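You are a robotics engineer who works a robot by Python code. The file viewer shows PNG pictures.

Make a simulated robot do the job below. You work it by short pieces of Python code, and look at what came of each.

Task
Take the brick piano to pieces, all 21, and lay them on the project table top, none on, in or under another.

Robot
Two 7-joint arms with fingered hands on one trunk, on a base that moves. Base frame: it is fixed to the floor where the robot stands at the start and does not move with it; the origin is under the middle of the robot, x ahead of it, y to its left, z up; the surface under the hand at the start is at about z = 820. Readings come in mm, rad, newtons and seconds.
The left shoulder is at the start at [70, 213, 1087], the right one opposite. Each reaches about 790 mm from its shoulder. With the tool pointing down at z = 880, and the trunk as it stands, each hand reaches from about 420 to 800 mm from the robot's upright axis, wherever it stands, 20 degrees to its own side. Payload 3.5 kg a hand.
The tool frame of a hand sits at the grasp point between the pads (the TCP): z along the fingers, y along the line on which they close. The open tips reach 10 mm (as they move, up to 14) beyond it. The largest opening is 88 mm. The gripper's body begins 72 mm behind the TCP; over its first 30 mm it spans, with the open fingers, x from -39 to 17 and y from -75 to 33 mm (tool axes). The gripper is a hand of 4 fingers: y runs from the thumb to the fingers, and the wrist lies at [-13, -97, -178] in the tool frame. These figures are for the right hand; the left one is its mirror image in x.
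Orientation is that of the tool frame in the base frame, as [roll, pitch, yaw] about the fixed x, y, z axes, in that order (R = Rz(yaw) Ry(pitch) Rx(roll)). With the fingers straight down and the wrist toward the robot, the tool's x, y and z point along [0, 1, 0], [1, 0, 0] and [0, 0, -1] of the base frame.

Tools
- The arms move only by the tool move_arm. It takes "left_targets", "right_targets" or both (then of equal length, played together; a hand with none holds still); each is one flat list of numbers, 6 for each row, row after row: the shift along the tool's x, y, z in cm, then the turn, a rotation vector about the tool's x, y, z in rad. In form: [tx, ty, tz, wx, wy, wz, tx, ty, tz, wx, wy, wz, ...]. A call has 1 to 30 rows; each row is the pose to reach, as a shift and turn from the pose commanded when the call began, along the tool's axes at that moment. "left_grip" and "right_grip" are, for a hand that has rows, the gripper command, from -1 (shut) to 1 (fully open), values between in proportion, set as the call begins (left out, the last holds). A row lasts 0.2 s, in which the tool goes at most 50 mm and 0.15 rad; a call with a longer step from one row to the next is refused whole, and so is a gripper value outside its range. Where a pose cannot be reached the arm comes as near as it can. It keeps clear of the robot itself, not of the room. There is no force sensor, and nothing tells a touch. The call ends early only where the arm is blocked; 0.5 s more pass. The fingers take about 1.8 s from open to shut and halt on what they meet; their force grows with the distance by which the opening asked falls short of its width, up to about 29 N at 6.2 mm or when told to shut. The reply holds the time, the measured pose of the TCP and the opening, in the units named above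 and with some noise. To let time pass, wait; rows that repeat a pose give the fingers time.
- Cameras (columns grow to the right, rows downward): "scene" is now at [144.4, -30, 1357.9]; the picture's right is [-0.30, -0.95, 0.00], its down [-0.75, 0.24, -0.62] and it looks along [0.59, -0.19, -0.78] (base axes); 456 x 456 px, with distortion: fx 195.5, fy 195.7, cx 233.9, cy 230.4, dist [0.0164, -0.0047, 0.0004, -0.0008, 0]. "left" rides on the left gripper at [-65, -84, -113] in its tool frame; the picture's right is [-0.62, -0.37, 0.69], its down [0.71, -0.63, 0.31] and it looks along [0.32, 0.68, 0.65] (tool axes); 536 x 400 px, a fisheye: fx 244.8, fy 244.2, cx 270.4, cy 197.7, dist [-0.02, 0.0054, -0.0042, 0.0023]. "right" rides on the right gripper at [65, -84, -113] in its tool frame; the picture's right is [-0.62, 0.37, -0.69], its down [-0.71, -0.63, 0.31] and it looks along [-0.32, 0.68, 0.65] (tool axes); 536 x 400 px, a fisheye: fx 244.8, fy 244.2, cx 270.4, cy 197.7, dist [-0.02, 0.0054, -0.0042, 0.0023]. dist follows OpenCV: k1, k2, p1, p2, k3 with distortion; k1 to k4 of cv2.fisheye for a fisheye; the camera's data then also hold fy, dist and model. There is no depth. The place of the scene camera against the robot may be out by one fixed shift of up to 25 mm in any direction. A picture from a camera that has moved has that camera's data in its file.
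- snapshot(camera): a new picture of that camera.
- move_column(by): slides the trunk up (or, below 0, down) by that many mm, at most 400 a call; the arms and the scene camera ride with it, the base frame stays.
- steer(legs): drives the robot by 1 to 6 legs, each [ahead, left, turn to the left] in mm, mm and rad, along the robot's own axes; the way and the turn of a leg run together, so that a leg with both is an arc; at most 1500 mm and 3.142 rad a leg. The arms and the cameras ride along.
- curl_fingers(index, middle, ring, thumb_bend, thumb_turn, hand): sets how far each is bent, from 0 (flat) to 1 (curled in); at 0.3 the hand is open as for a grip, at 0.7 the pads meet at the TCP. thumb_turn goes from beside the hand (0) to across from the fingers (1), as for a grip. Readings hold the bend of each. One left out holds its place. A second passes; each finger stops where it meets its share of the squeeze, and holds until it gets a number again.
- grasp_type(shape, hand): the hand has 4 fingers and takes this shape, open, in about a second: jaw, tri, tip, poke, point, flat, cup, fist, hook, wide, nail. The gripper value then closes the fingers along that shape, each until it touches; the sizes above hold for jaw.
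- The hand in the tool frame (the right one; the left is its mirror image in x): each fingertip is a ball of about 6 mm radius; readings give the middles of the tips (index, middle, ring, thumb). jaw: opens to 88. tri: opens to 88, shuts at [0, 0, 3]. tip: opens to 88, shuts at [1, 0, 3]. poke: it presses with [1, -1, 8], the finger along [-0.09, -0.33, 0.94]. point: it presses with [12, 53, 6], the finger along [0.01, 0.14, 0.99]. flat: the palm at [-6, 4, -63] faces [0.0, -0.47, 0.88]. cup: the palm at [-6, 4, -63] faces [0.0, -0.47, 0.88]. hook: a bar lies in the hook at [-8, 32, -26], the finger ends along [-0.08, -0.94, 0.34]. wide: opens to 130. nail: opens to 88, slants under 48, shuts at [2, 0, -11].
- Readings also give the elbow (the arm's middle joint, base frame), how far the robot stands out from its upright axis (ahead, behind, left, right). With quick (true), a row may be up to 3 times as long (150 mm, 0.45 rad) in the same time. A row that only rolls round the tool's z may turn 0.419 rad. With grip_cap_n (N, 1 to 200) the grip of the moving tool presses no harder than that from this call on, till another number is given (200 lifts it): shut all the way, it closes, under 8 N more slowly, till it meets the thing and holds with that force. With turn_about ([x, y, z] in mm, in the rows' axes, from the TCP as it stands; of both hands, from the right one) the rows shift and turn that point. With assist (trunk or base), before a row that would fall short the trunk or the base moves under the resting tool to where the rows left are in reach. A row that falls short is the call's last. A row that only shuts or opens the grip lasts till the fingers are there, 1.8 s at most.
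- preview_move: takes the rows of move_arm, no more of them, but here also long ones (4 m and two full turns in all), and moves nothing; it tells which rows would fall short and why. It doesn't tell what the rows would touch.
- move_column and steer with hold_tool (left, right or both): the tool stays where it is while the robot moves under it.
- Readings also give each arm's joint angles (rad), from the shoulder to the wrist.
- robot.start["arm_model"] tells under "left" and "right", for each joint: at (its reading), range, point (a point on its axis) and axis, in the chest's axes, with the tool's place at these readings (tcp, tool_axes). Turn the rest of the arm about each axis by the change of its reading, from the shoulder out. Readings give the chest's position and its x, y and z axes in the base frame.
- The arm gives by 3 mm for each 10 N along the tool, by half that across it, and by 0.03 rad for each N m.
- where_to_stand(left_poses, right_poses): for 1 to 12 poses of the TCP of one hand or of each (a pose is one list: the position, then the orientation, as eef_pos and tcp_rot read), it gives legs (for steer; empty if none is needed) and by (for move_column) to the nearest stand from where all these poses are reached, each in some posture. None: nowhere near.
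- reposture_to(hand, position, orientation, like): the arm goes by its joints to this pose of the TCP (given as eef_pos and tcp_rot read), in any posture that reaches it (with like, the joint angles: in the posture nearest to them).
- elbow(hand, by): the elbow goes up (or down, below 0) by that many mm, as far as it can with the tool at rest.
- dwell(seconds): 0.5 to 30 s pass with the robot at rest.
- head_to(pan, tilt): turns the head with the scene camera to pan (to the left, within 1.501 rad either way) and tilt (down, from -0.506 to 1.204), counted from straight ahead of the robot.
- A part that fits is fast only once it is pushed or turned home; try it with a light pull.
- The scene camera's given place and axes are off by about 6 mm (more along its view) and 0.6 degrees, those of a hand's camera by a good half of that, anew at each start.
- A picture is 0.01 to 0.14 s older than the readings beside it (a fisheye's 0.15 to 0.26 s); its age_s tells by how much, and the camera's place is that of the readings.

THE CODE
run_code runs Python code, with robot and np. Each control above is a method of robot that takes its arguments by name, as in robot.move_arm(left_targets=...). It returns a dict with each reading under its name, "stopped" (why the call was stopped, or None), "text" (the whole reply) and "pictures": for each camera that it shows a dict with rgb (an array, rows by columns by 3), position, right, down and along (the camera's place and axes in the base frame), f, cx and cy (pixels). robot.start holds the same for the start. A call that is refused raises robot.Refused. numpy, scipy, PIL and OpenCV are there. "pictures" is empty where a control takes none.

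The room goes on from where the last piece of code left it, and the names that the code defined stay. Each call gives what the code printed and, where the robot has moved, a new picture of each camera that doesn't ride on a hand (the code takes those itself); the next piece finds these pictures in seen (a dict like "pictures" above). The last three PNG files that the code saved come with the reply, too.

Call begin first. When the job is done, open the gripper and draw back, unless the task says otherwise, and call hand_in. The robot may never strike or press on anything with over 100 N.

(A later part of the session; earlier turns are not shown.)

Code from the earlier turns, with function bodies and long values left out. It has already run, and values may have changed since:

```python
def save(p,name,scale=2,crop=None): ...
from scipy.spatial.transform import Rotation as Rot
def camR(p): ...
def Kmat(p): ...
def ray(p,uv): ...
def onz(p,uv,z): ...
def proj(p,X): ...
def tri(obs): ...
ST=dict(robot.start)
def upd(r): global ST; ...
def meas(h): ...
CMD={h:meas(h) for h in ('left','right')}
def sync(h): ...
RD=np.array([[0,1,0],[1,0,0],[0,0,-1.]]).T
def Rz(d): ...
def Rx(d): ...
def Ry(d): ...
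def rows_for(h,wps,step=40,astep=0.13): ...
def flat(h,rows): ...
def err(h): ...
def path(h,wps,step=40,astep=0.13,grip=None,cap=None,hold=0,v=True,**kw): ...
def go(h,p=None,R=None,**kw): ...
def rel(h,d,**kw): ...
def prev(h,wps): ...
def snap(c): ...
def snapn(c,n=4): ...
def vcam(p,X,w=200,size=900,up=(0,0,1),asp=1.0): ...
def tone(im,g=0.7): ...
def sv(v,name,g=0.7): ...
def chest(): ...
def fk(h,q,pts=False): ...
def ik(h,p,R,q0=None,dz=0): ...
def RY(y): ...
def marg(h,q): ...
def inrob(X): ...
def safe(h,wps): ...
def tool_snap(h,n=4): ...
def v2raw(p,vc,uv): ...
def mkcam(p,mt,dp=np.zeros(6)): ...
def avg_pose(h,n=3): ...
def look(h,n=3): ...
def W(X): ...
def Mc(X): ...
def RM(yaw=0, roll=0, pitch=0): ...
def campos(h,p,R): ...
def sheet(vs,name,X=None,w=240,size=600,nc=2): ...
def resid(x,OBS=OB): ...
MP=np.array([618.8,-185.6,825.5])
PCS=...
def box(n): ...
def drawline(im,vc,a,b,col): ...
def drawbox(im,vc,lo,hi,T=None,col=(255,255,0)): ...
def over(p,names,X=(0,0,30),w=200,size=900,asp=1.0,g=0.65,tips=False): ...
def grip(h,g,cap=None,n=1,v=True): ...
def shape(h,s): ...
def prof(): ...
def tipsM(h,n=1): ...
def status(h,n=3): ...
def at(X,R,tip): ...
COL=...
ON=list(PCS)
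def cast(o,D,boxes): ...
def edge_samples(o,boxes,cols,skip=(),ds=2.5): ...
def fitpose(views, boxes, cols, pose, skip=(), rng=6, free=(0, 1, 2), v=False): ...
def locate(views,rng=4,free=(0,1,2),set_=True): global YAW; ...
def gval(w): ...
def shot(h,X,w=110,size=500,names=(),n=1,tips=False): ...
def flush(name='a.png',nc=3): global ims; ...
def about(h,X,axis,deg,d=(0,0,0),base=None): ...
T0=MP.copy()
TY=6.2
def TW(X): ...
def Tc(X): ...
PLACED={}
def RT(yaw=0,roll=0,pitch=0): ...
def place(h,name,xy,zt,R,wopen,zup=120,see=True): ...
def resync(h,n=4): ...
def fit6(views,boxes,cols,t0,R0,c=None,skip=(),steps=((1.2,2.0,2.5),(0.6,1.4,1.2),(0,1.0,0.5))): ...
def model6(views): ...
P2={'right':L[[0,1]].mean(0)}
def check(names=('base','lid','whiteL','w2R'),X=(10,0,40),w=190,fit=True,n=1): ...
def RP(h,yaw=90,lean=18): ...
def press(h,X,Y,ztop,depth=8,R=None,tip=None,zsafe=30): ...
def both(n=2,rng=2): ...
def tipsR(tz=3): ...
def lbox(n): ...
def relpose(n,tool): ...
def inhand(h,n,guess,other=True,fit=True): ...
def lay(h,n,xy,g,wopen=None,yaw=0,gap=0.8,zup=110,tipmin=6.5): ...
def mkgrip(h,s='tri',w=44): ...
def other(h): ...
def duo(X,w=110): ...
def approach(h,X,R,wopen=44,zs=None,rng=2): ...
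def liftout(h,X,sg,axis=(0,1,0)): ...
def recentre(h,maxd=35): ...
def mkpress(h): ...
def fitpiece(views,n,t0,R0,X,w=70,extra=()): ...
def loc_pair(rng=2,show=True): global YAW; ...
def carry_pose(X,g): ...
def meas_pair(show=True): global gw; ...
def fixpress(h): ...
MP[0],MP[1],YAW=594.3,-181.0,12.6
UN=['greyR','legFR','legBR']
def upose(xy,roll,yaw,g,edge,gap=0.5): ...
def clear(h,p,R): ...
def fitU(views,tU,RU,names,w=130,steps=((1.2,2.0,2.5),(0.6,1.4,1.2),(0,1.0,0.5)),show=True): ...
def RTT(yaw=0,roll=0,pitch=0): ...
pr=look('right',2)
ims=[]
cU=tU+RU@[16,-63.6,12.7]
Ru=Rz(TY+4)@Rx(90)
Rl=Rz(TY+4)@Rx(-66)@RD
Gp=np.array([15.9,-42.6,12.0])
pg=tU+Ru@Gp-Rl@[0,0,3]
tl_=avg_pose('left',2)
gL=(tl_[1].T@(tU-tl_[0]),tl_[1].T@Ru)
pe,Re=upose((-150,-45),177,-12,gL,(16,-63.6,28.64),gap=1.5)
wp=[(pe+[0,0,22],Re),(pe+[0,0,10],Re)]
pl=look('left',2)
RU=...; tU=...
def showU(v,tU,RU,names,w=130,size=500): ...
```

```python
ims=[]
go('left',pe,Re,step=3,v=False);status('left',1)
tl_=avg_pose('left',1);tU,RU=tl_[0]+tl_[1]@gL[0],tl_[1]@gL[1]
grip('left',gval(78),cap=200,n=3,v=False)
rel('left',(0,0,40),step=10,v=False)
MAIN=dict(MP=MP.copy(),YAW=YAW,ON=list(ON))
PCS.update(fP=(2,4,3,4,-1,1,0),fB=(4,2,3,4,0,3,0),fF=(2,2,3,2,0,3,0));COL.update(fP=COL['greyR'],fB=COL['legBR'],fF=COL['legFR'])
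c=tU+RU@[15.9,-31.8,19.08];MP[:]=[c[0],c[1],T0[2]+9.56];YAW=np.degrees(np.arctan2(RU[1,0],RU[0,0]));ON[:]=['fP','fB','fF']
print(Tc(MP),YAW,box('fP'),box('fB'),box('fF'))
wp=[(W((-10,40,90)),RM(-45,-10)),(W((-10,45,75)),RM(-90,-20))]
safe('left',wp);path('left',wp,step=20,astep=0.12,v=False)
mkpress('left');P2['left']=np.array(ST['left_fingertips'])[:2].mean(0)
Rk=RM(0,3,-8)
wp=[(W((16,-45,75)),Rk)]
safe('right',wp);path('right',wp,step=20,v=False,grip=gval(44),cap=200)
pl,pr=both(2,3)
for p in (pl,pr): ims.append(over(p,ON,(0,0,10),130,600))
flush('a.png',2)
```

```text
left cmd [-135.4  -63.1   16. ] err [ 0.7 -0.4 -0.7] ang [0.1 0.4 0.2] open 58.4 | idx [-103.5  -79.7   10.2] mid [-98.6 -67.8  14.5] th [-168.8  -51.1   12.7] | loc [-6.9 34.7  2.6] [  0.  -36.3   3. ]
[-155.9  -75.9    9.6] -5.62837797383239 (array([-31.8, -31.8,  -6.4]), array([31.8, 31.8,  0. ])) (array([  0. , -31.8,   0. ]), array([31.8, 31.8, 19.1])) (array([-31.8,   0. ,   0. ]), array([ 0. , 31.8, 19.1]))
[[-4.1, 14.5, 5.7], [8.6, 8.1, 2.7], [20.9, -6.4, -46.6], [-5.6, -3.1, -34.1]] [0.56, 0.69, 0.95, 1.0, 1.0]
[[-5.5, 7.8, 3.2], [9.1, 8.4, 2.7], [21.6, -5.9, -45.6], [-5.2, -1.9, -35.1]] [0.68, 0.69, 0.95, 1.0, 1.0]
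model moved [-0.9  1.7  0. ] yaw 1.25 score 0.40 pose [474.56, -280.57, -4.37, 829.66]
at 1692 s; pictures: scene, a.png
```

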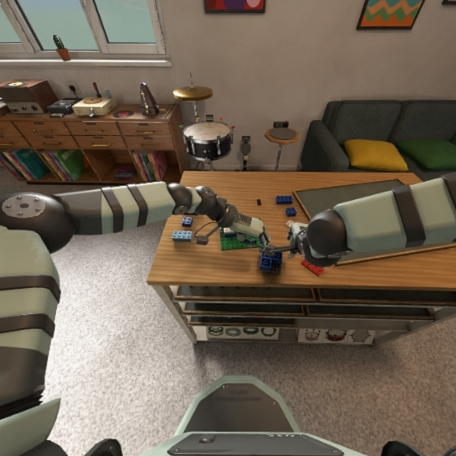

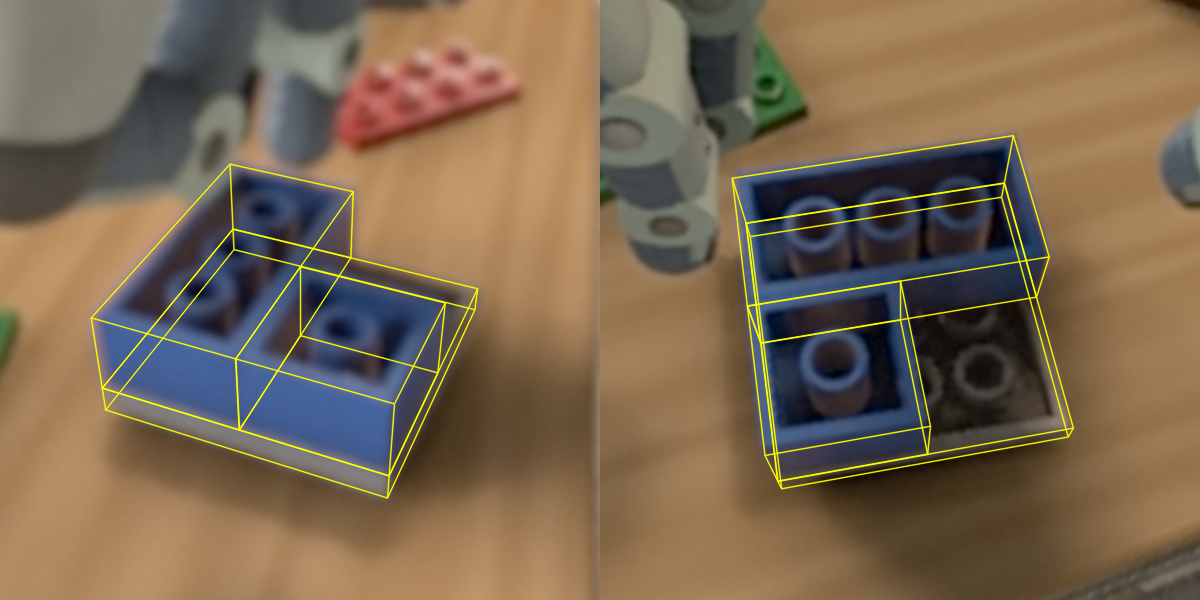

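```python
ims=[]
Rl=RM(-90,-22)
press('left',-15.9,18,19.08,depth=7,R=Rl)
pl,pr=both(2,3)
Rk=RM(0,3,10);Xk=np.array([15.9,-16,10.5])
approach('right',Xk,Rk,wopen=44)
go('right',at(Xk,Rk,(0,0,3)),Rk,step=4,v=False);status('right',2);status('left',1)
duo((0,0,12),110);flush('a.png',2)
```

```text
left cmd [-17.7  26.6  18.8] err [ 2.8 -0.7  8.3] ang [-0.6 -0.7  0.1] open 24.2 | idx [-19.7  17.8  27.3] mid [-6.9 16.9 26.6] th [-20.5  41.2  58.6] | loc [-4.8  7.6  2.8] [ -5.2  -1.9 -35.1]
model moved [ 1.  -0.8  0. ] yaw -0.73 score 0.31 pose [475.49, -281.45, -5.11, 829.66]
right cmd [ 16.4 -16.2  13.5] err [ 0.1 -0.  -0.2] ang [-0.1 -0.1 -0. ] open 44.0 | idx [43.4 -8.4  4.8] mid [ 43.9 -22.9   5.1] th [-12.  -16.4  16.3] | loc [ 7.4 27.9  4.1] [ -0.1 -28.7   1.9]
left cmd [-19.   27.2  18.8] err [ 1.5 -1.2  6.4] ang [-0.5 -0.5 -0.1] open 28.3 | idx [-28.2   9.   28.6] mid [-8.6 16.7 24.2] th [-23.2  41.1  56.8] | loc [-10.8  16.9   3.2] [ -5.2  -1.9 -35.1]
at 1708 s; pictures: scene, a.png
```

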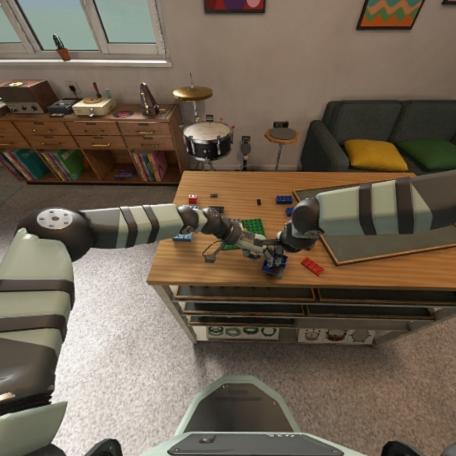

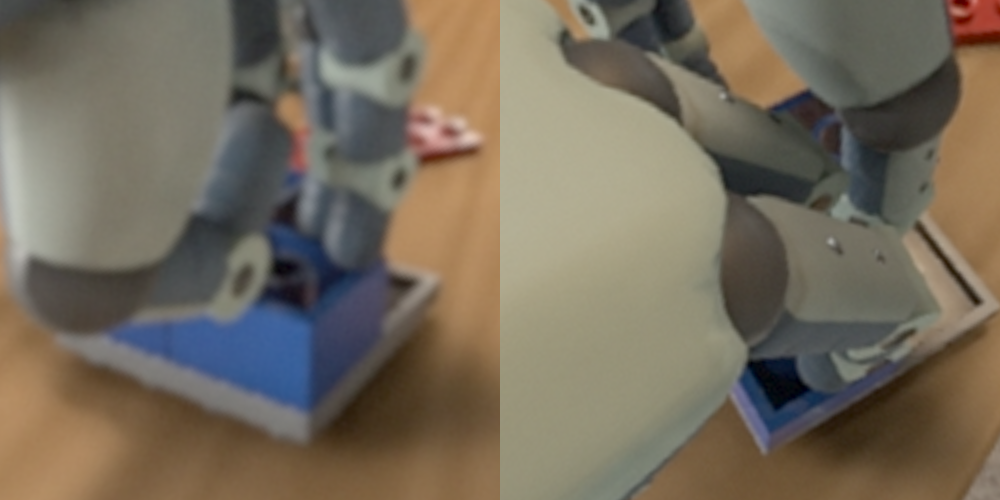

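```python
ims=[]
pl=look('left',2);pr=look('right',2)
ps=locate([pl,pr],2,set_=False)
for p in (pl,pr): ims.append(over(p,ON,(0,0,10),120,600))
status('left',1)
flush('a.png',2)
```

```text
model moved [ -5.5 -10.5   0. ] yaw -5.26 score 0.19 pose [469.09, -291.43, -10.37, 829.66]
left cmd [-19.   27.2  18.8] err [ 0.8 -0.6  4. ] ang [-0.3 -0.3 -0. ] open 28.0 | idx [-31.9   7.   28.9] mid [-10.3  15.4  21.9] th [-23.8  41.6  54.5] | loc [-13.9  20.3   1.6] [ -5.2  -1.9 -35.1]
at 1710 s; pictures: scene, a.png
```

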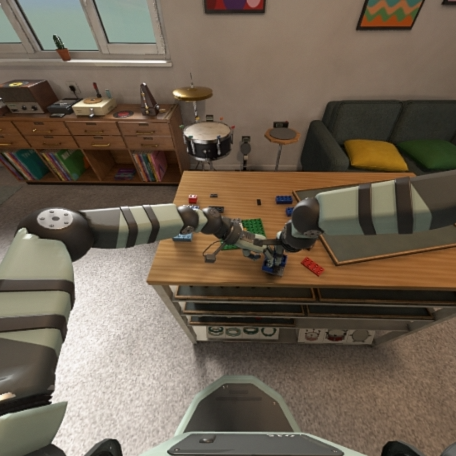

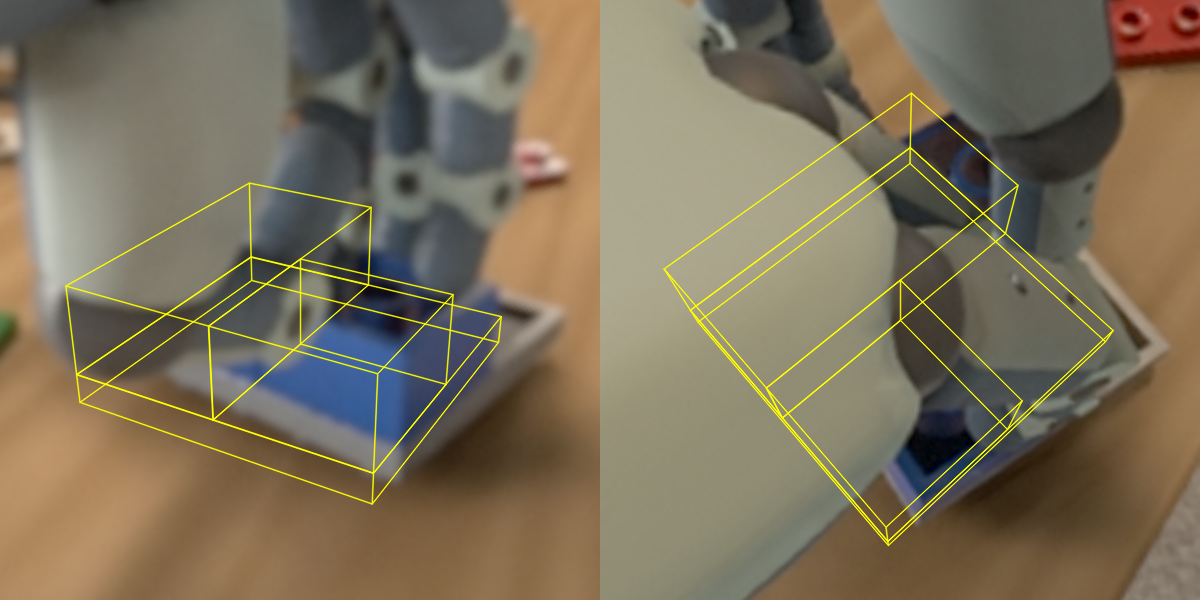

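```python
ims=[]
rel('left',(0,0,14),step=5,v=False)
rel('right',(0,0,35),step=8,v=False)
rel('left',Rz(YAW)@np.array([0,25,22]),step=10,v=False)
P2['left']=fixpress('left')
MP[0],MP[1],YAW=469.09,-291.43,-10.37
pl,pr=both(2,4)
for p in (pl,pr): ims.append(over(p,ON,(0,0,10),130,600))
print(Tc(MP))
flush('a.png',2)
```

```text
model moved [4.2 5.5 0. ] yaw 6.38 score 0.38 pose [474.24, -286.77, -3.99, 829.66]
[-157.4  -80.2    9.6]
at 1719 s; pictures: scene, a.png
```

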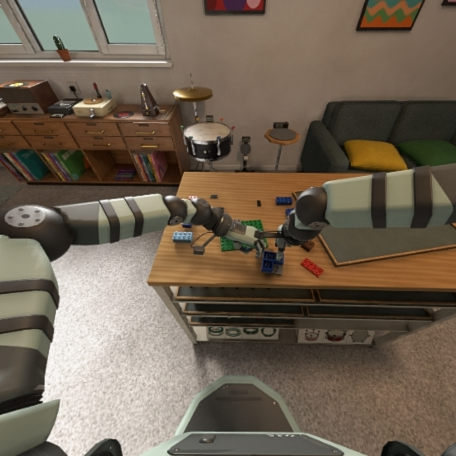

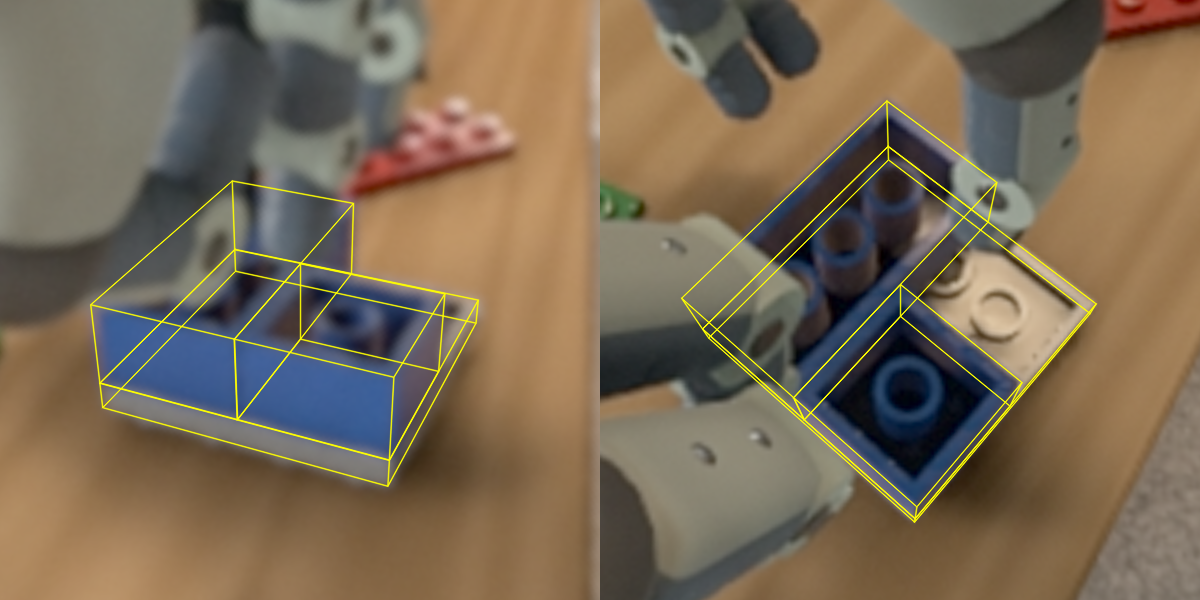

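```python
ims=[]
Rl=RM(-90,-20)
go('left',at((-16.5,22.5,38),Rl,P2['left']),Rl,step=10,v=False);resync('left',3)
Rk=RM(0,3,9);Xk=np.array([15.9,-14.5,10.0])
go('right',at(Xk+[0,0,22],Rk,(0,0,3)),Rk,step=10,v=False);resync('right',3)
go('right',at(Xk,Rk,(0,0,3)),Rk,step=5,v=False)
grip('right',gval(21),cap=200,n=5,v=False);status('right',1)
b0=CMD['right'];tool0=avg_pose('right',1);gB=relpose('fB',tool0)
go('left',at((-16.5,22.5,24-7.5),Rl,P2['left']),Rl,step=4,v=False);status('left',1)
for a in (5,10,14):
    go('right',*about('right',(31.8,0,0),(0,1,0),a,(0,0,-0.8),base=b0),step=1.5,astep=0.04,v=False);E,T,L=status('right',1)
    shot('right',(5,-10,12),100,400)
status('left',1);shot('left',(5,0,12),100,400)
flush('a.png',4)
```

```text
right cmd [ 16.4 -14.7  13. ] err [-1.   1.   1.2] ang [0.1 0.1 0.1] open 24.4 | idx [32.1 -6.1  7.6] mid [ 32.5 -21.5   7.3] th [ -6.6 -13.4  15.6] | loc [ 7.2 17.6  4.2] [  0.4 -21.9   2.1]
left cmd [-18.8  31.4  17. ] err [-1.1 -1.1  7.6] ang [-0.9 -0.6 -0.3] open 24.3 | idx [-25.4  21.2  25.1] mid [-11.1  21.6  24.7] th [-25.4  44.7  56.7] | loc [-5.4  8.8  2.8] [ -5.2  -1.9 -35.1]
right cmd [ 17.6 -14.7  13.5] err [-1.   0.5  0.3] ang [-0.1 -0.5  0.4] open 24.9 | idx [32.6 -5.4  5.3] mid [ 33.1 -21.1   5.4] th [ -5.3 -14.7  16.3] | loc [ 8.2 17.7  4.8] [ -0.4 -21.9   2.6]
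right cmd [ 18.9 -14.7  14.6] err [-0.6  0.5 -0.4] ang [-0.2 -0.4  0.1] open 23.2 | idx [34.3 -7.   5.6] mid [ 34.4 -21.4   5.6] th [ -3.3 -14.7  18.7] | loc [ 6.9 18.   3.4] [ -0.4 -21.9   2.6]
right cmd [ 20.  -14.7  15.5] err [-1.2 -0.7  0.6] ang [ 0.  -0.4 -0.1] open 23.9 | idx [33.6 -6.5  5.6] mid [ 34.5 -22.1   5.1] th [ -0.8 -15.2  22.5] | loc [ 8.5 17.8  4.5] [  0.2 -20.5   1.6]
left cmd [-18.8  31.4  17. ] err [ 3.1 -3.8  9.5] ang [-0.9 -1.4 -0.1] open 24.8 | idx [-21.   18.1  26.2] mid [-7.3 20.  25.3] th [-21.6  41.9  58.5] | loc [-5.3  8.9  3.6] [ -5.2  -1.9 -35.1]
at 1739 s; pictures: scene, a.png
```

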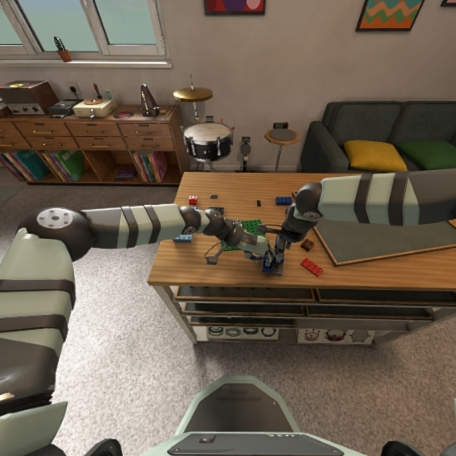

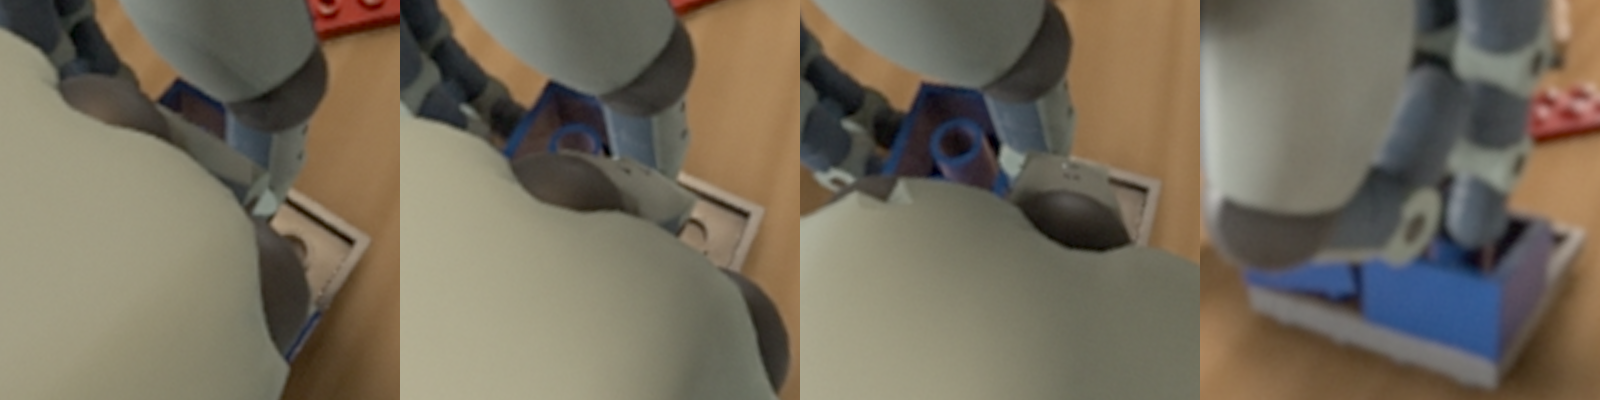

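```python
ims=[]
b1=about('right',(0,0,7),(0,1,0),-8,(0,0,1))
b2=about('right',(16,-31.8,0),(1,0,0),3,(0,0,0),base=b1)
go('right',*b2,step=1.5,astep=0.04,v=False);status('right',1);status('left',1)
rel('right',Rz(YAW)@np.array([2,-3,6]),step=2,v=False);status('right',1)
duo((10,0,15),110);flush('a.png',2)
```

```text
right cmd [ 18.6 -15.7  20.1] err [-0.1  1.4 -0.7] ang [-0.1 -0.1  0. ] open 24.0 | idx [35.9 -6.  11.9] mid [ 35.6 -20.6   9.4] th [ -2.6 -13.8  23. ] | loc [ 7.6 18.9  3.5] [  0.7 -21.3   1.9]
left cmd [-18.8  31.4  17. ] err [ 1.1 -2.5  8.7] ang [-0.8 -1.1  0. ] open 26.8 | idx [-21.2  14.6  27.6] mid [-9.1 21.  25.8] th [-23.5  43.1  57.8] | loc [-3.5 14.1  3.3] [ -5.2  -1.9 -35.1]
right cmd [ 20.6 -18.7  26.1] err [-2.4  2.2 -0.1] ang [-0.2  0.1 -0.2] open 24.2 | idx [34.1 -7.8 18.3] mid [ 35.1 -24.1  16.9] th [ -2.7 -15.2  30. ] | loc [ 8.  17.5  4.1] [  1.5 -21.2   1.7]
at 1744 s; pictures: scene, a.png
```

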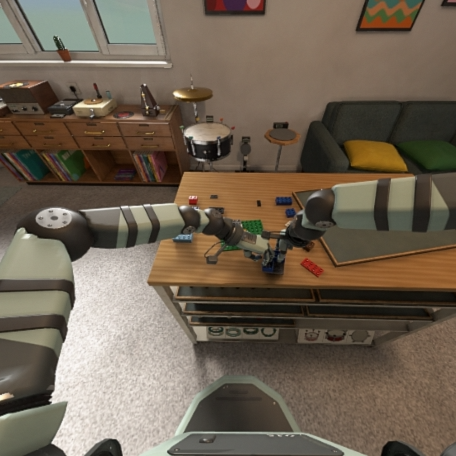

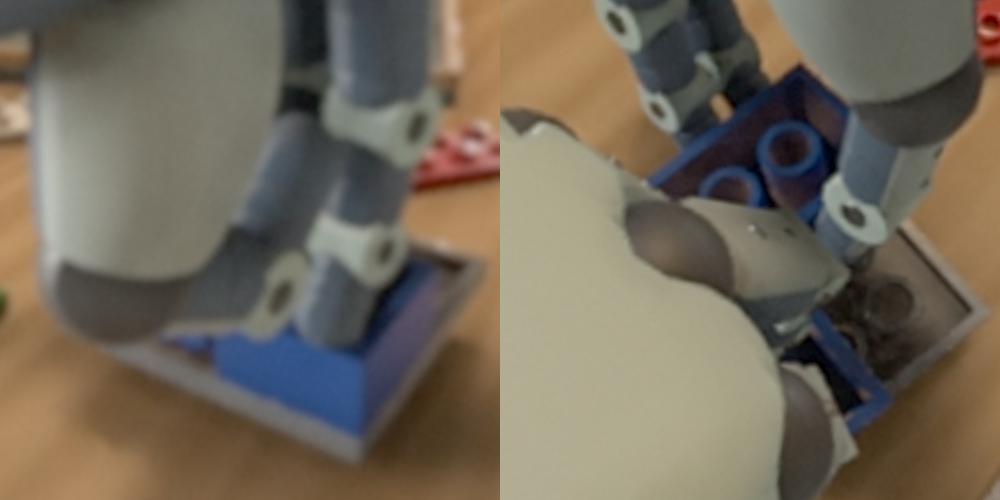

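```python
ims=[]
rel('right',Rz(YAW)@np.array([8,-10,8]),step=4,v=False)
rel('left',(0,0,12),step=3,v=False)
rel('right',Rz(YAW)@np.array([5,-25,15]),step=8,v=False)
rel('left',Rz(YAW)@np.array([0,25,22]),step=10,v=False)
ON.remove('fB')
pl,pr=both(2,4)
for p in (pl,pr): ims.append(over(p,ON,(10,-15,15),160,500))
gB=inhand('right','fB',gB,fit=False)
print(Tc(MP))
flush('a.png',2)
```

```text
model moved [ 3.3 -3.7  0. ] yaw -2.96 score 0.19 pose [477.24, -290.67, -6.95, 829.66]
in hand: shift [-0. -0. -0.] rot [-0. -0. -0.] score 0.00
[-154.9  -84.4    9.6]
at 1753 s; pictures: scene, a.png
```

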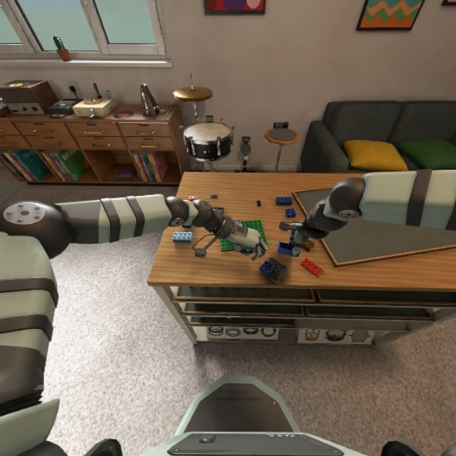

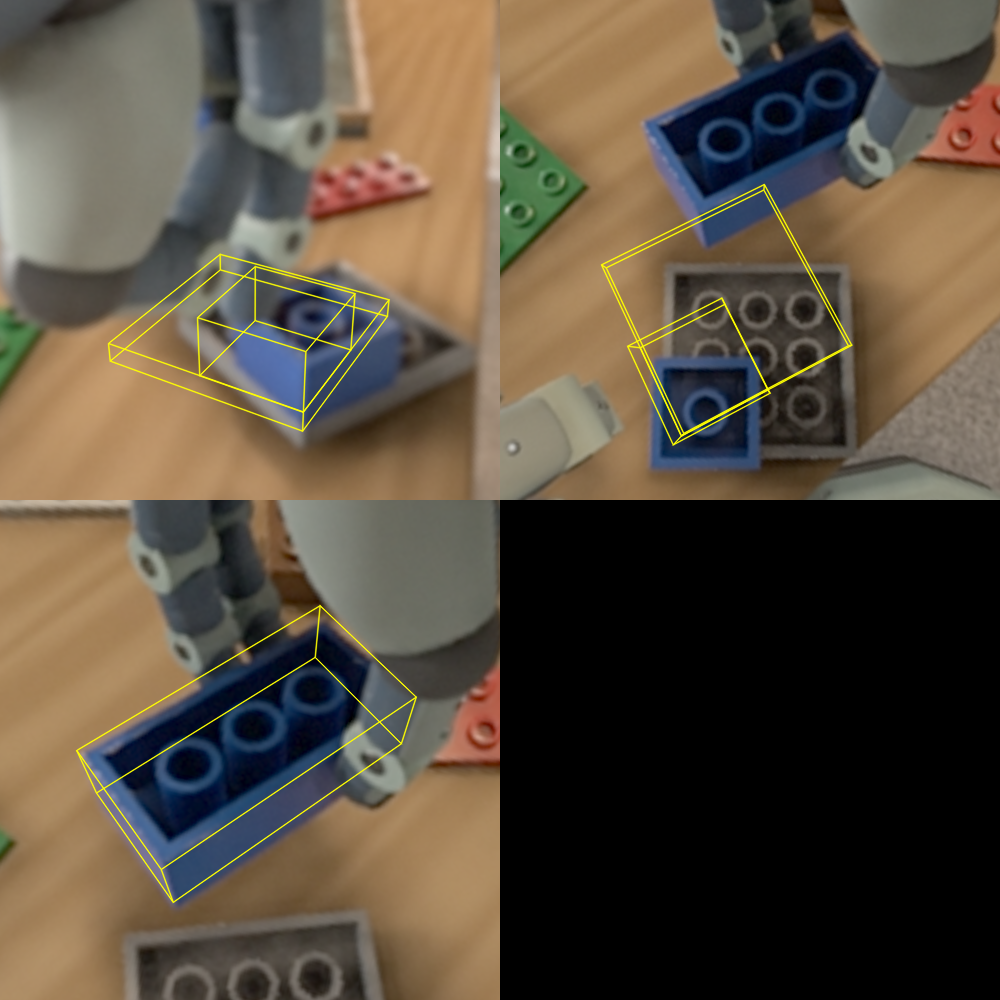

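```python
ims=[]
rel('left',Rz(YAW)@np.array([0,50,40]),step=20,v=False)
R=Rz(TY)@gB[1].T
print(prev('right',[(TW((60,-30,110)),R),(TW((108,22,100))-R@gB[0],R),(TW((108,22,5))-R@gB[0],R)])[:200])
print(Tc(CMD['left'][0]))
```

```text
right hand would fall short: row 2, 3 (row 2: the arm is stretched; short by 48.0 mm and 0.0 rad; no clear posture reaches the last pose from here; it does with the base 100.0 mm ahead and 0.0 to the 
[-154.6   27.3  100.6]
at 1754 s; pictures: scene
```

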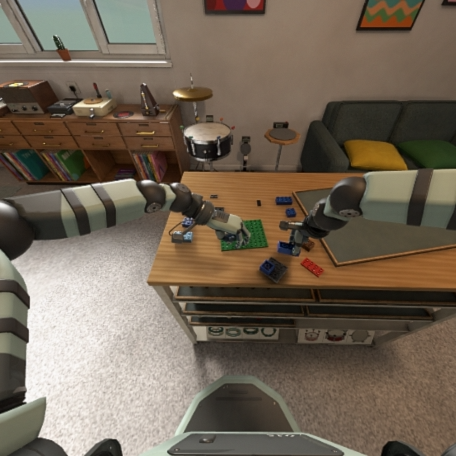

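```python
ims=[]
def drive(dx,dy=0):
    r=upd(robot.steer(legs=[[dx,dy,0]]));print(r['stopped'],ST['chest position'])
    upd(robot.dwell(seconds=1));resync('left',3);resync('right',3)
p0=CMD['right'][0].copy();p0[2]=T0[2]+95;go('right',p0,step=15,v=False)
drive(80)
print(Tc(CMD['left'][0]),Tc(CMD['right'][0]))
go('left',TW((-90,110,110)),step=25,v=False)
lay('right','legBR',(108,22),gB,wopen=44,yaw=0,zup=90,tipmin=7.5,gap=4.5)
go('right',TW((-30,-150,110)),RTT(0,10),step=30,v=False)
drive(-80)
flush('a.png',2)
```

```text
None [64.9, -236.8, 1092.1]
[-75.   28.3 100.7] [ -54.  -138.1   94.4]
tip height 11.8
None [-14.5, -245.5, 1094.3]
at 1780 s; pictures: scene, a.png
```

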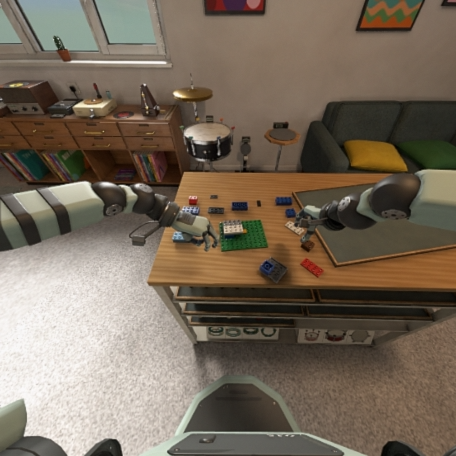

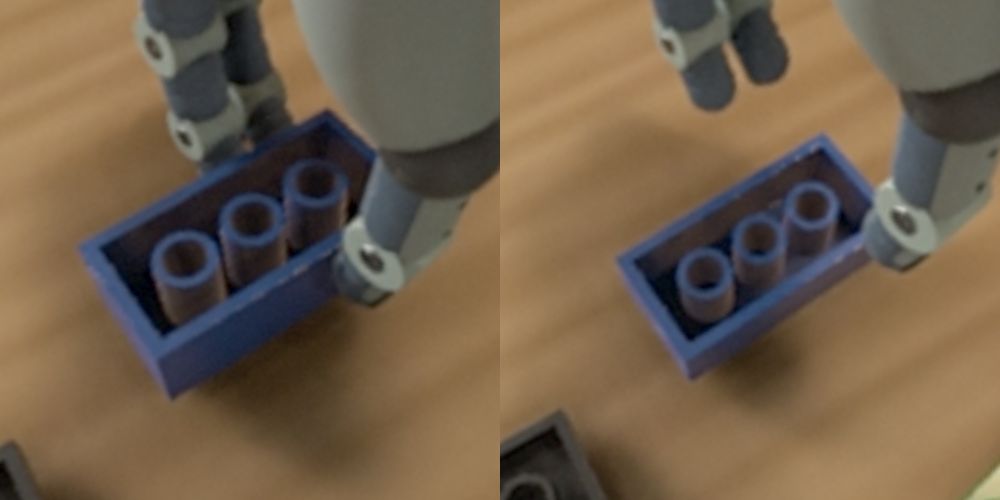

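```python
ims=[]
mkgrip('left','tri',44)
mkpress('right');P2['right']=np.array(ST['right_fingertips'])[:2].mean(0)
c0=TW((-165,-95,0));MP[0],MP[1]=c0[:2];YAW=-33
wp=[(TW((-150,-140,85)),RTT(75,20))];safe('right',wp);path('right',wp,step=25,v=False)
wp=[(TW((-150,-40,85)),RTT(-39,0))];safe('left',wp);path('left',wp,step=25,v=False)
pl,pr=both(2,8)
for p in (pl,pr): ims.append(over(p,ON,(0,0,10),150,600))
print(Tc(MP));flush('a.png',2)
```

```text
left tri 81.1 [[-7.6, 48.2, 2.8], [7.2, 49.0, 3.9], [21.6, -5.9, -45.6], [0.3, -48.1, 2.1]] [0.32, 0.31, 0.95, 0.34, 0.98]
left grip 0.0 open 42.0 tips [[-7.1, 27.7, 3.0], [6.7, 26.8, 3.2], [21.6, -5.9, -45.6], [-0.3, -28.5, 3.1]] bend [0.5, 0.51, 0.95, 0.51, 1.0] None
[[5.5, 15.6, 5.9], [-9.3, 8.0, 2.8], [-21.0, -5.8, -46.9], [6.0, -2.6, -35.3]] [0.55, 0.68, 0.95, 1.0, 1.0]
[[4.9, 14.6, 6.5], [-9.4, 7.0, 3.4], [-20.1, -5.1, -46.8], [4.8, -3.6, -34.2]] [0.56, 0.7, 0.95, 1.0, 1.0]
[[5.3, 7.8, 2.1], [-8.8, 8.1, 3.2], [-21.3, -5.6, -46.5], [4.7, -2.6, -33.9]] [0.68, 0.69, 0.95, 1.0, 1.0]
model moved [-8.8  3.1  0. ] yaw -0.96 score 0.23 pose [462.67, -294.89, -33.96, 829.66]
[-169.8  -87.     9.6]
at 1818 s; pictures: scene, a.png
```

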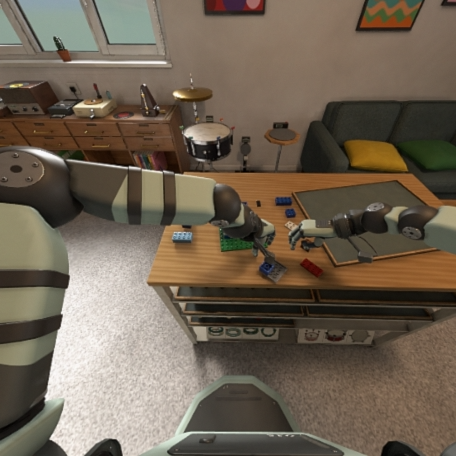

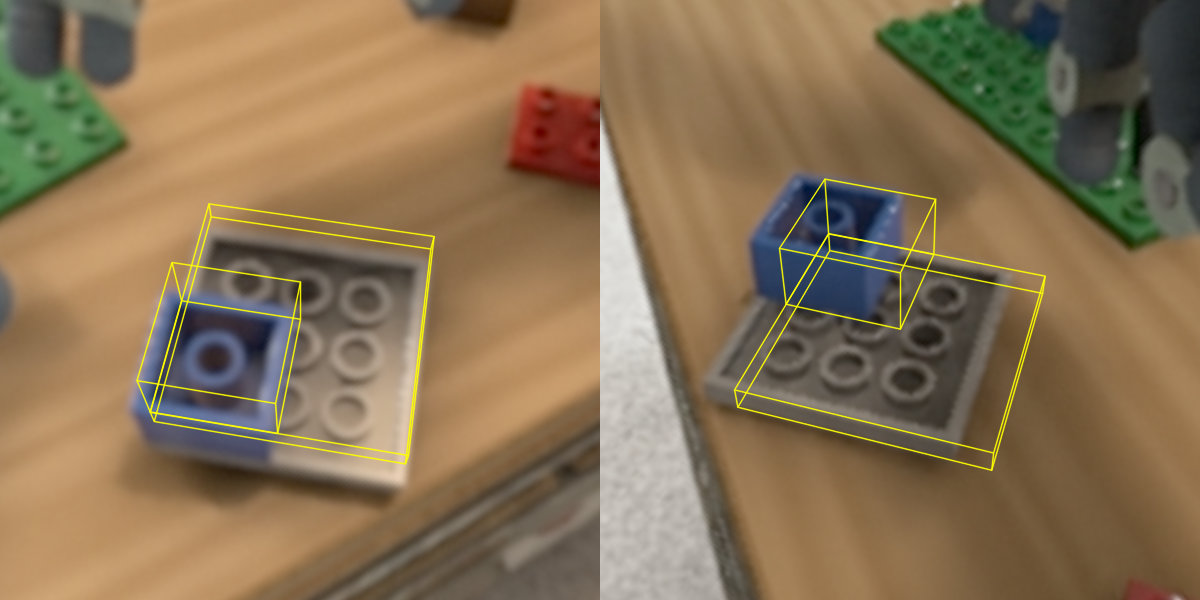

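```python
ims=[]
MP[:]=W((-8.5,1.5,0));locate([pl,pr],2);print(Tc(MP))
for p in (pl,pr): ims.append(over(p,ON,(0,0,10),130,500))
Rk=RM(0,-3,-8);Xk=np.array([-15.9,15.9,11.0])
approach('left',Xk,Rk,wopen=44)
go('left',at(Xk,Rk,(0,0,3)),Rk,step=5,v=False);status('left',1)
duo((-8,8,10),120)
flush('a.png',2)
```

```text
model moved [-0.  -1.5  0. ] yaw 0.41 score 0.37 pose [455.59, -290.11, -33.55, 829.66]
[-176.3  -81.5    9.6]
left cmd [-16.3  16.1  14. ] err [ 2.  -0.8  1.4] ang [-0.1 -0.1 -0.1] open 43.0 | idx [13.5  8.2 16.7] mid [12.7 21.9 15.6] th [-42.2  14.5   7.9] | loc [-7.1 27.7  3. ] [ -0.4 -28.7   3.5]
at 1824 s; pictures: scene, a.png
```

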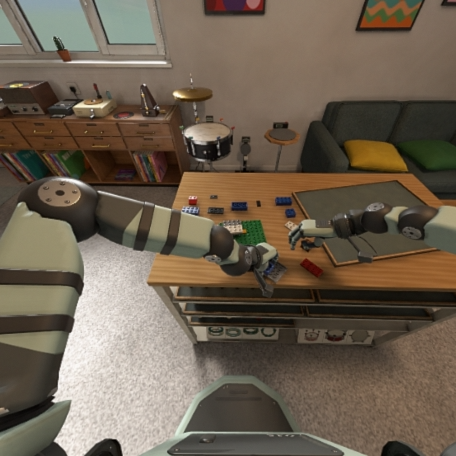

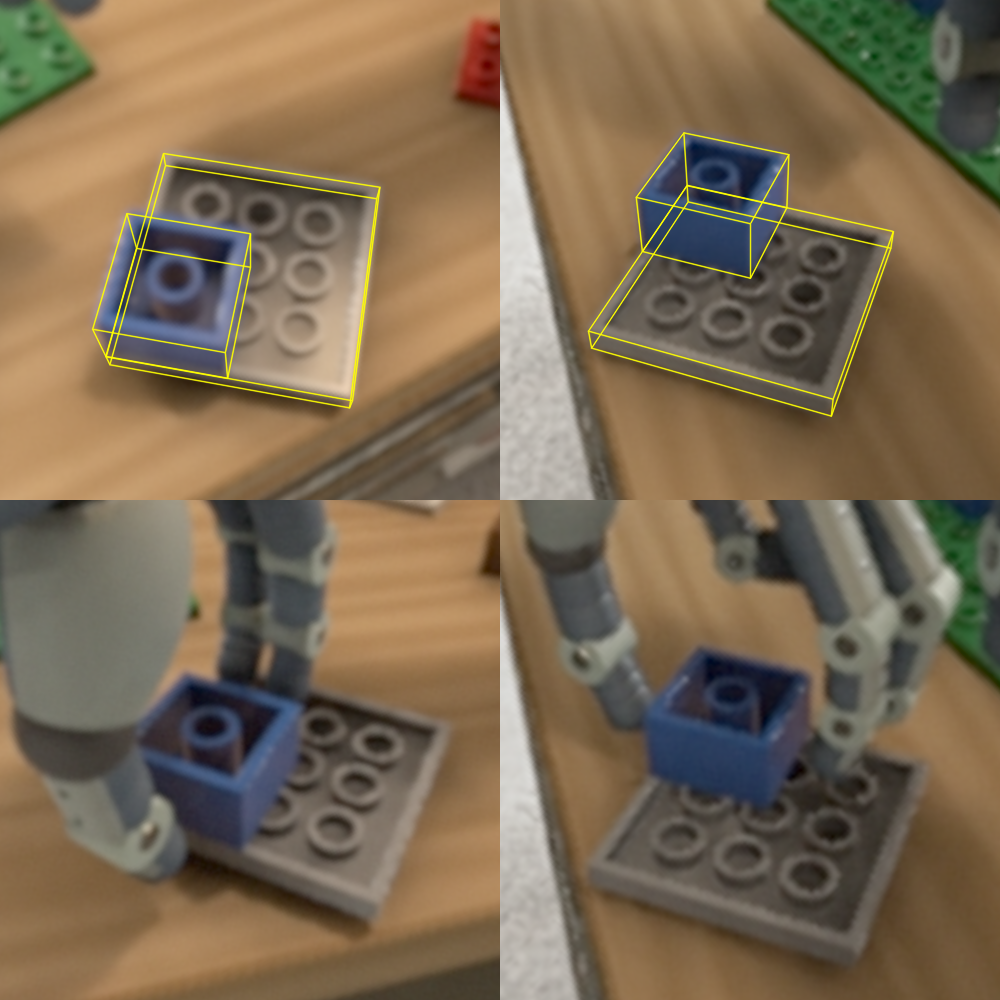

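```python
ims=[]
rel('left',Rz(YAW)@np.array([-1.3,0.8,-1.3]),v=False)
grip('left',gval(21),cap=200,n=5,v=False);status('left',1)
tool0=avg_pose('left',1);gF=relpose('fF',tool0)
pc,Rc=CMD['left'];pm,Rm=Mc(pc),Rz(YAW).T@Rc
rel('left',(0,0,6),step=3,v=False)
c0=TW((-152,-100,0));MP[0],MP[1]=c0[:2];YAW=TY-12
wp=[(W(pm)+[0,0,6],Rz(YAW)@Rm),(W(pm),Rz(YAW)@Rm)]
safe('left',wp);path('left',wp,step=6,astep=0.08,v=False);status('left',1)
Rr=RM(90,20)
wp=[(at((-1,-30,45),Rr,P2['right']),Rr),(at((-1,-23,17),Rr,P2['right']),Rr)];safe('right',wp);path('right',wp,step=15,v=False);resync('right',3)
pl,pr=both(2,2)
for p in (pl,pr): ims.append(over(p,ON,(0,0,10),120,500))
flush('a.png',2)
```

```text
left cmd [-17.6  16.9  12.7] err [ 1.3 -0.3 -0.1] ang [-0.2 -0.2 -0.2] open 24.9 | idx [ 2.9  8.9 12.1] mid [ 3.2 22.8 12.1] th [-34.5  16.3   8.2] | loc [-7.5 19.   3.6] [  0.  -18.6   1.7]
left cmd [-17.6  16.9  12.7] err [ 1.6 -1.9  1.1] ang [-0.2 -0.2  0.3] open 25.1 | idx [ 3.4  7.5 13.3] mid [ 4.1 22.5 13.4] th [-34.1  14.6   9.4] | loc [-7.5 19.   3.6] [  0.  -18.6   1.7]
model moved [-3.2  2.1  0. ] yaw 2.75 score 0.25 pose [478.77, -303.44, -3.05, 829.66]
at 1837 s; pictures: scene, a.png
```

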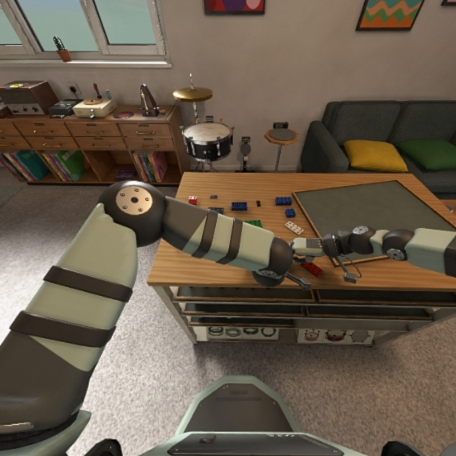

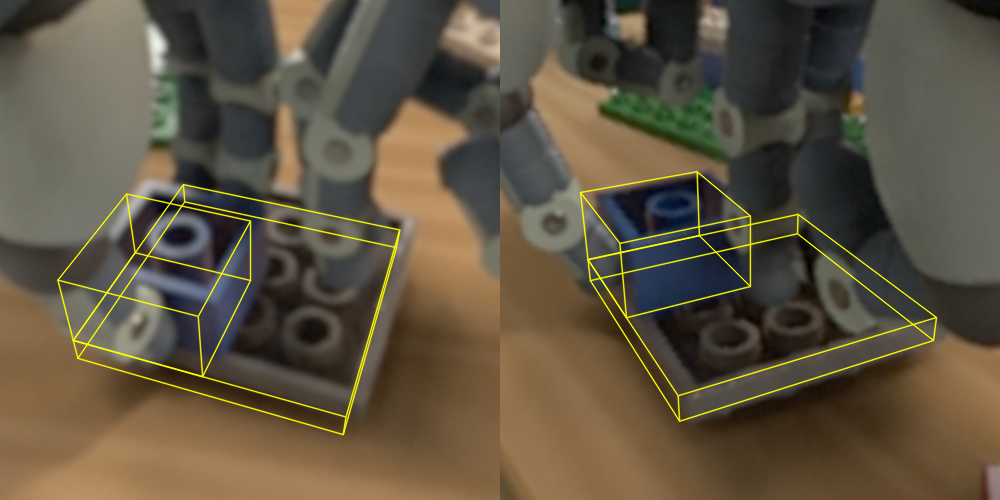

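```python
ims=[]
MP[0],MP[1]=c0[:2];YAW=TY-12;MP[:]=W((1,-1.5,0))
t_,R_=fitU([pl,pr],MP.copy(),Rz(YAW),['fP','fF'],w=120)
print(Mc(t_),np.round(Rot.from_matrix(Rz(YAW).T@R_).as_euler('xyz',degrees=True),1))
flush('a.png',2)
```

```text
score 0.29 centre [-154.9  -92.7   13.6] rot [-1.9  1.7 -9.3]
[2.8 0.3 0.9] [-1.9  1.7  2.7]
at 1837 s; pictures: a.png
```

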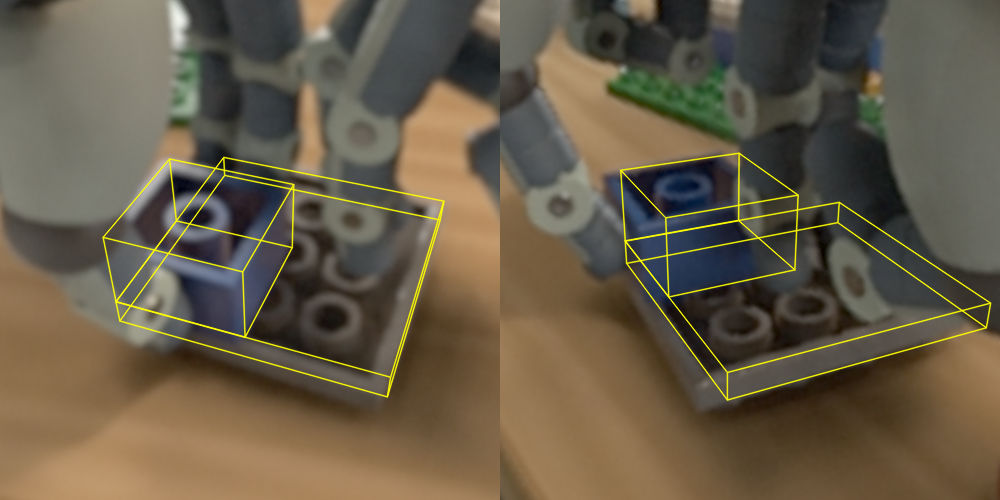

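```python
ims=[]
go('right',at((-1,-22.5,5-7),Rr,P2['right']),Rr,step=3,v=False);status('right',1)
b0=CMD['left']
for a in (5,10,14):
    go('left',*about('left',(-31.8,16,0),(0,1,0),-a,(0,0,-0.8),base=b0),step=1.5,astep=0.04,v=False);E,T,L=status('left',1)
    shot('right',(-10,10,8),90,400)
status('right',1);shot('left',(-10,10,8),90,400)
flush('a.png',4)
```

```text
right cmd [ -2.8 -30.9  -2.2] err [2.2 0.8 8.9] ang [ 0.8 -0.5  0.4] open 24.2 | idx [ -6.3 -21.    5.2] mid [  8.2 -19.4   8.8] th [ -5.5 -44.5  37.7] | loc [5.7 8.  4.5] [  4.8  -2.4 -34.2]
left cmd [-19.8  18.4  13. ] err [ 1.7 -0.7  1. ] ang [-0.   0.3  0.2] open 25.0 | idx [ 1.9 10.7 15.9] mid [ 1.9 23.4 14.5] th [-36.4  17.3   8.5] | loc [-7.  19.9  2.9] [ -0.1 -19.    1.3]
left cmd [-21.   18.4  14. ] err [ 0.8 -1.   1.4] ang [-0.3 -0.1  0.2] open 25.4 | idx [-1.9 10.1 18.3] mid [-1.1 24.  17.6] th [-37.8  16.9   8.2] | loc [-7.3 18.2  3.3] [ -0.1 -19.    1.3]
left cmd [-22.1  18.4  14.7] err [ 1.3 -1.5  1.6] ang [-0.4  0.   0.2] open 24.7 | idx [-1.6  9.  21. ] mid [-2.  24.2 20. ] th [-37.9  16.4   7.9] | loc [-7.9 19.4  3.2] [ -0.1 -19.    1.3]
right cmd [ -2.8 -30.9  -2.2] err [3.  1.1 8.8] ang [ 0.8 -0.6  0.3] open 25.0 | idx [ -4.7 -20.5   6.2] mid [ 10.1 -22.1   6.8] th [ -4.9 -45.2  37.9] | loc [4.9 8.6 3.6] [  5.   -3.3 -34.8]
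at 1847 s; pictures: scene, a.png
```

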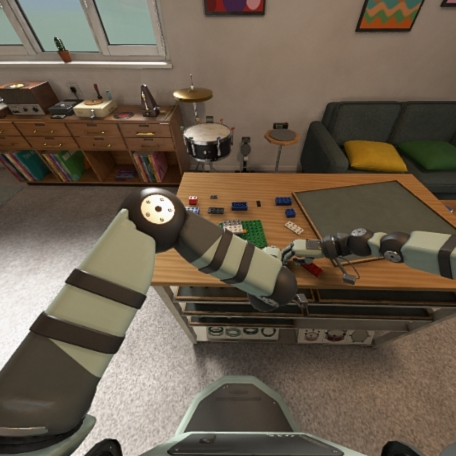

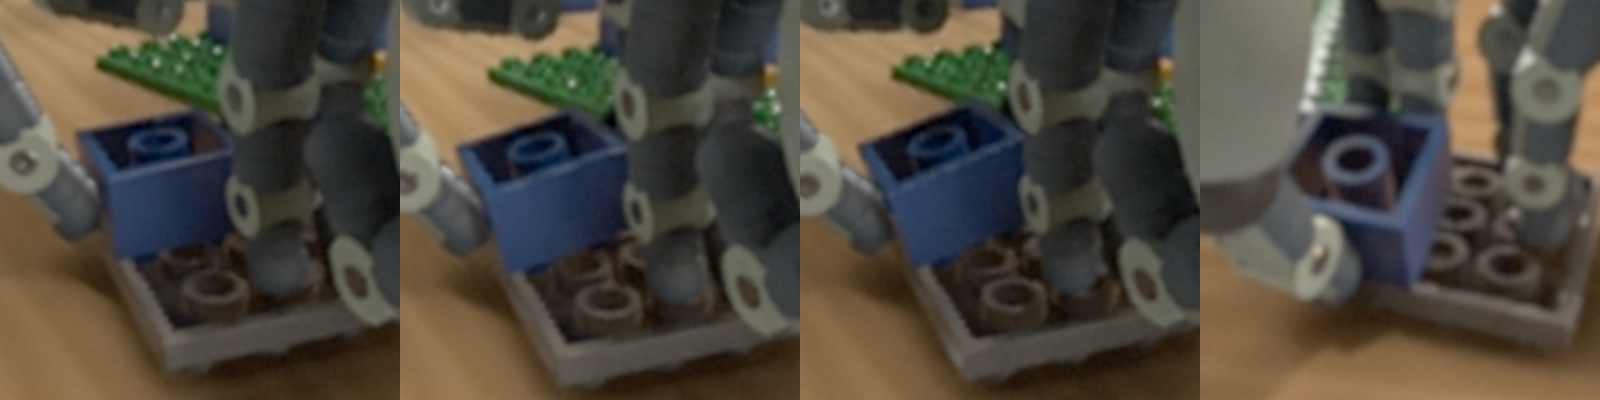

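```python
ims=[]
rel('left',(0,0,8),step=2,v=False);print(err('left')[0],ST['left_opening'])
rel('right',(0,0,14),step=3,v=False)
rel('left',Rz(YAW)@np.array([0,10,25]),step=8,v=False)
rel('right',Rz(YAW)@np.array([0,-25,35]),step=10,v=False)
shot('right',(0,0,15),140)
gF=inhand('left','fF',gF,fit=True)
flush('a.png',3)
```

```text
[-0.1 -0.3 -1.3] 25.0
in hand: shift [-1.3 -1.4 -0.8] rot [-5.3 -2.1  0.2] score 0.44
at 1855 s; pictures: scene, a.png
```

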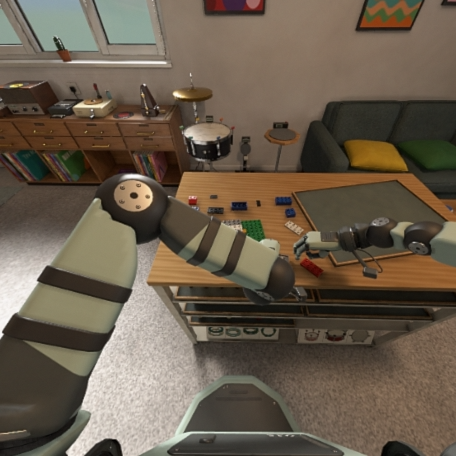

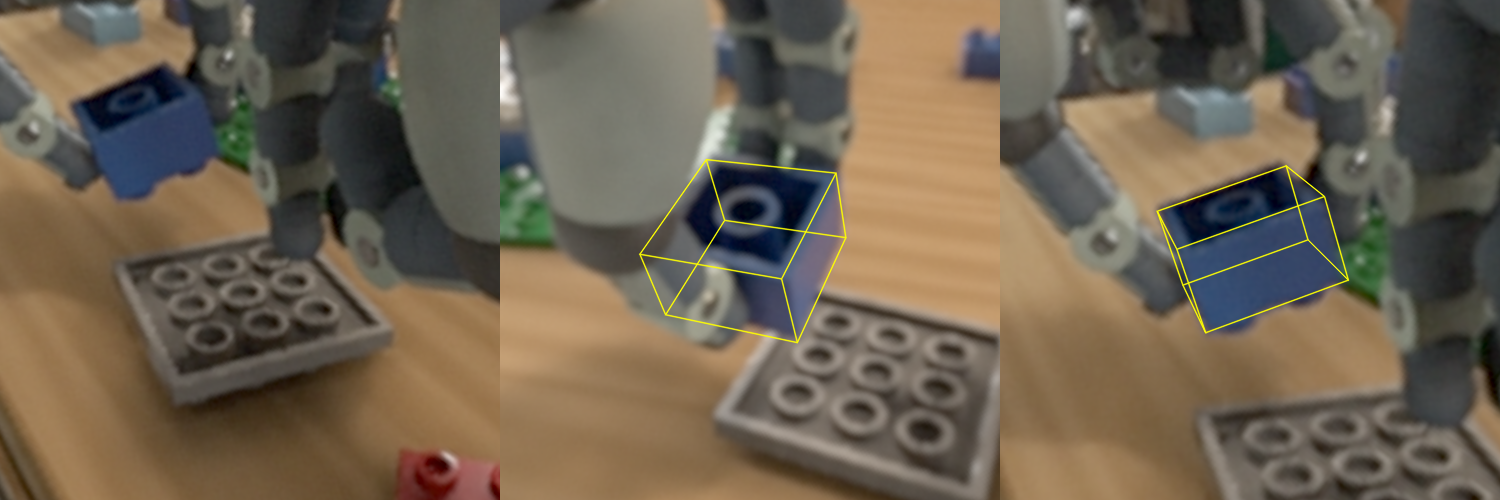

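```python
ims=[]
PLACED['greyR']=tuple(Tc(MP)[:2])
lay('left','legFR',(-180,222),gF,wopen=44,yaw=0,zup=80,tipmin=7.5,gap=4.2)
MP[:]=MAIN['MP'];YAW=MAIN['YAW'];ON[:]=MAIN['ON'];print(ON,MP,YAW)
wp=[(W((10,70,85)),RM(-60,-15))];safe('left',wp);path('left',wp,step=30,v=False)
wp=[(W((10,-50,85)),RM(60,15))];safe('right',wp);path('right',wp,step=30,v=False)
pl,pr=both(2,4)
for p in (pl,pr): ims.append(over(p,ON,(5,20,15),180,500))
flush('a.png',2)
```

```text
tip height 13.2
['base', 'legFL', 'legBL', 'pedal', 'greyL', 'whiteL'] [ 594.3 -181.   826.5] 12.6
model moved [-8.  1.  0.] yaw 0.88 score 0.45 pose [586.25, -181.76, 13.48, 826.5]
at 1872 s; pictures: scene, a.png
```

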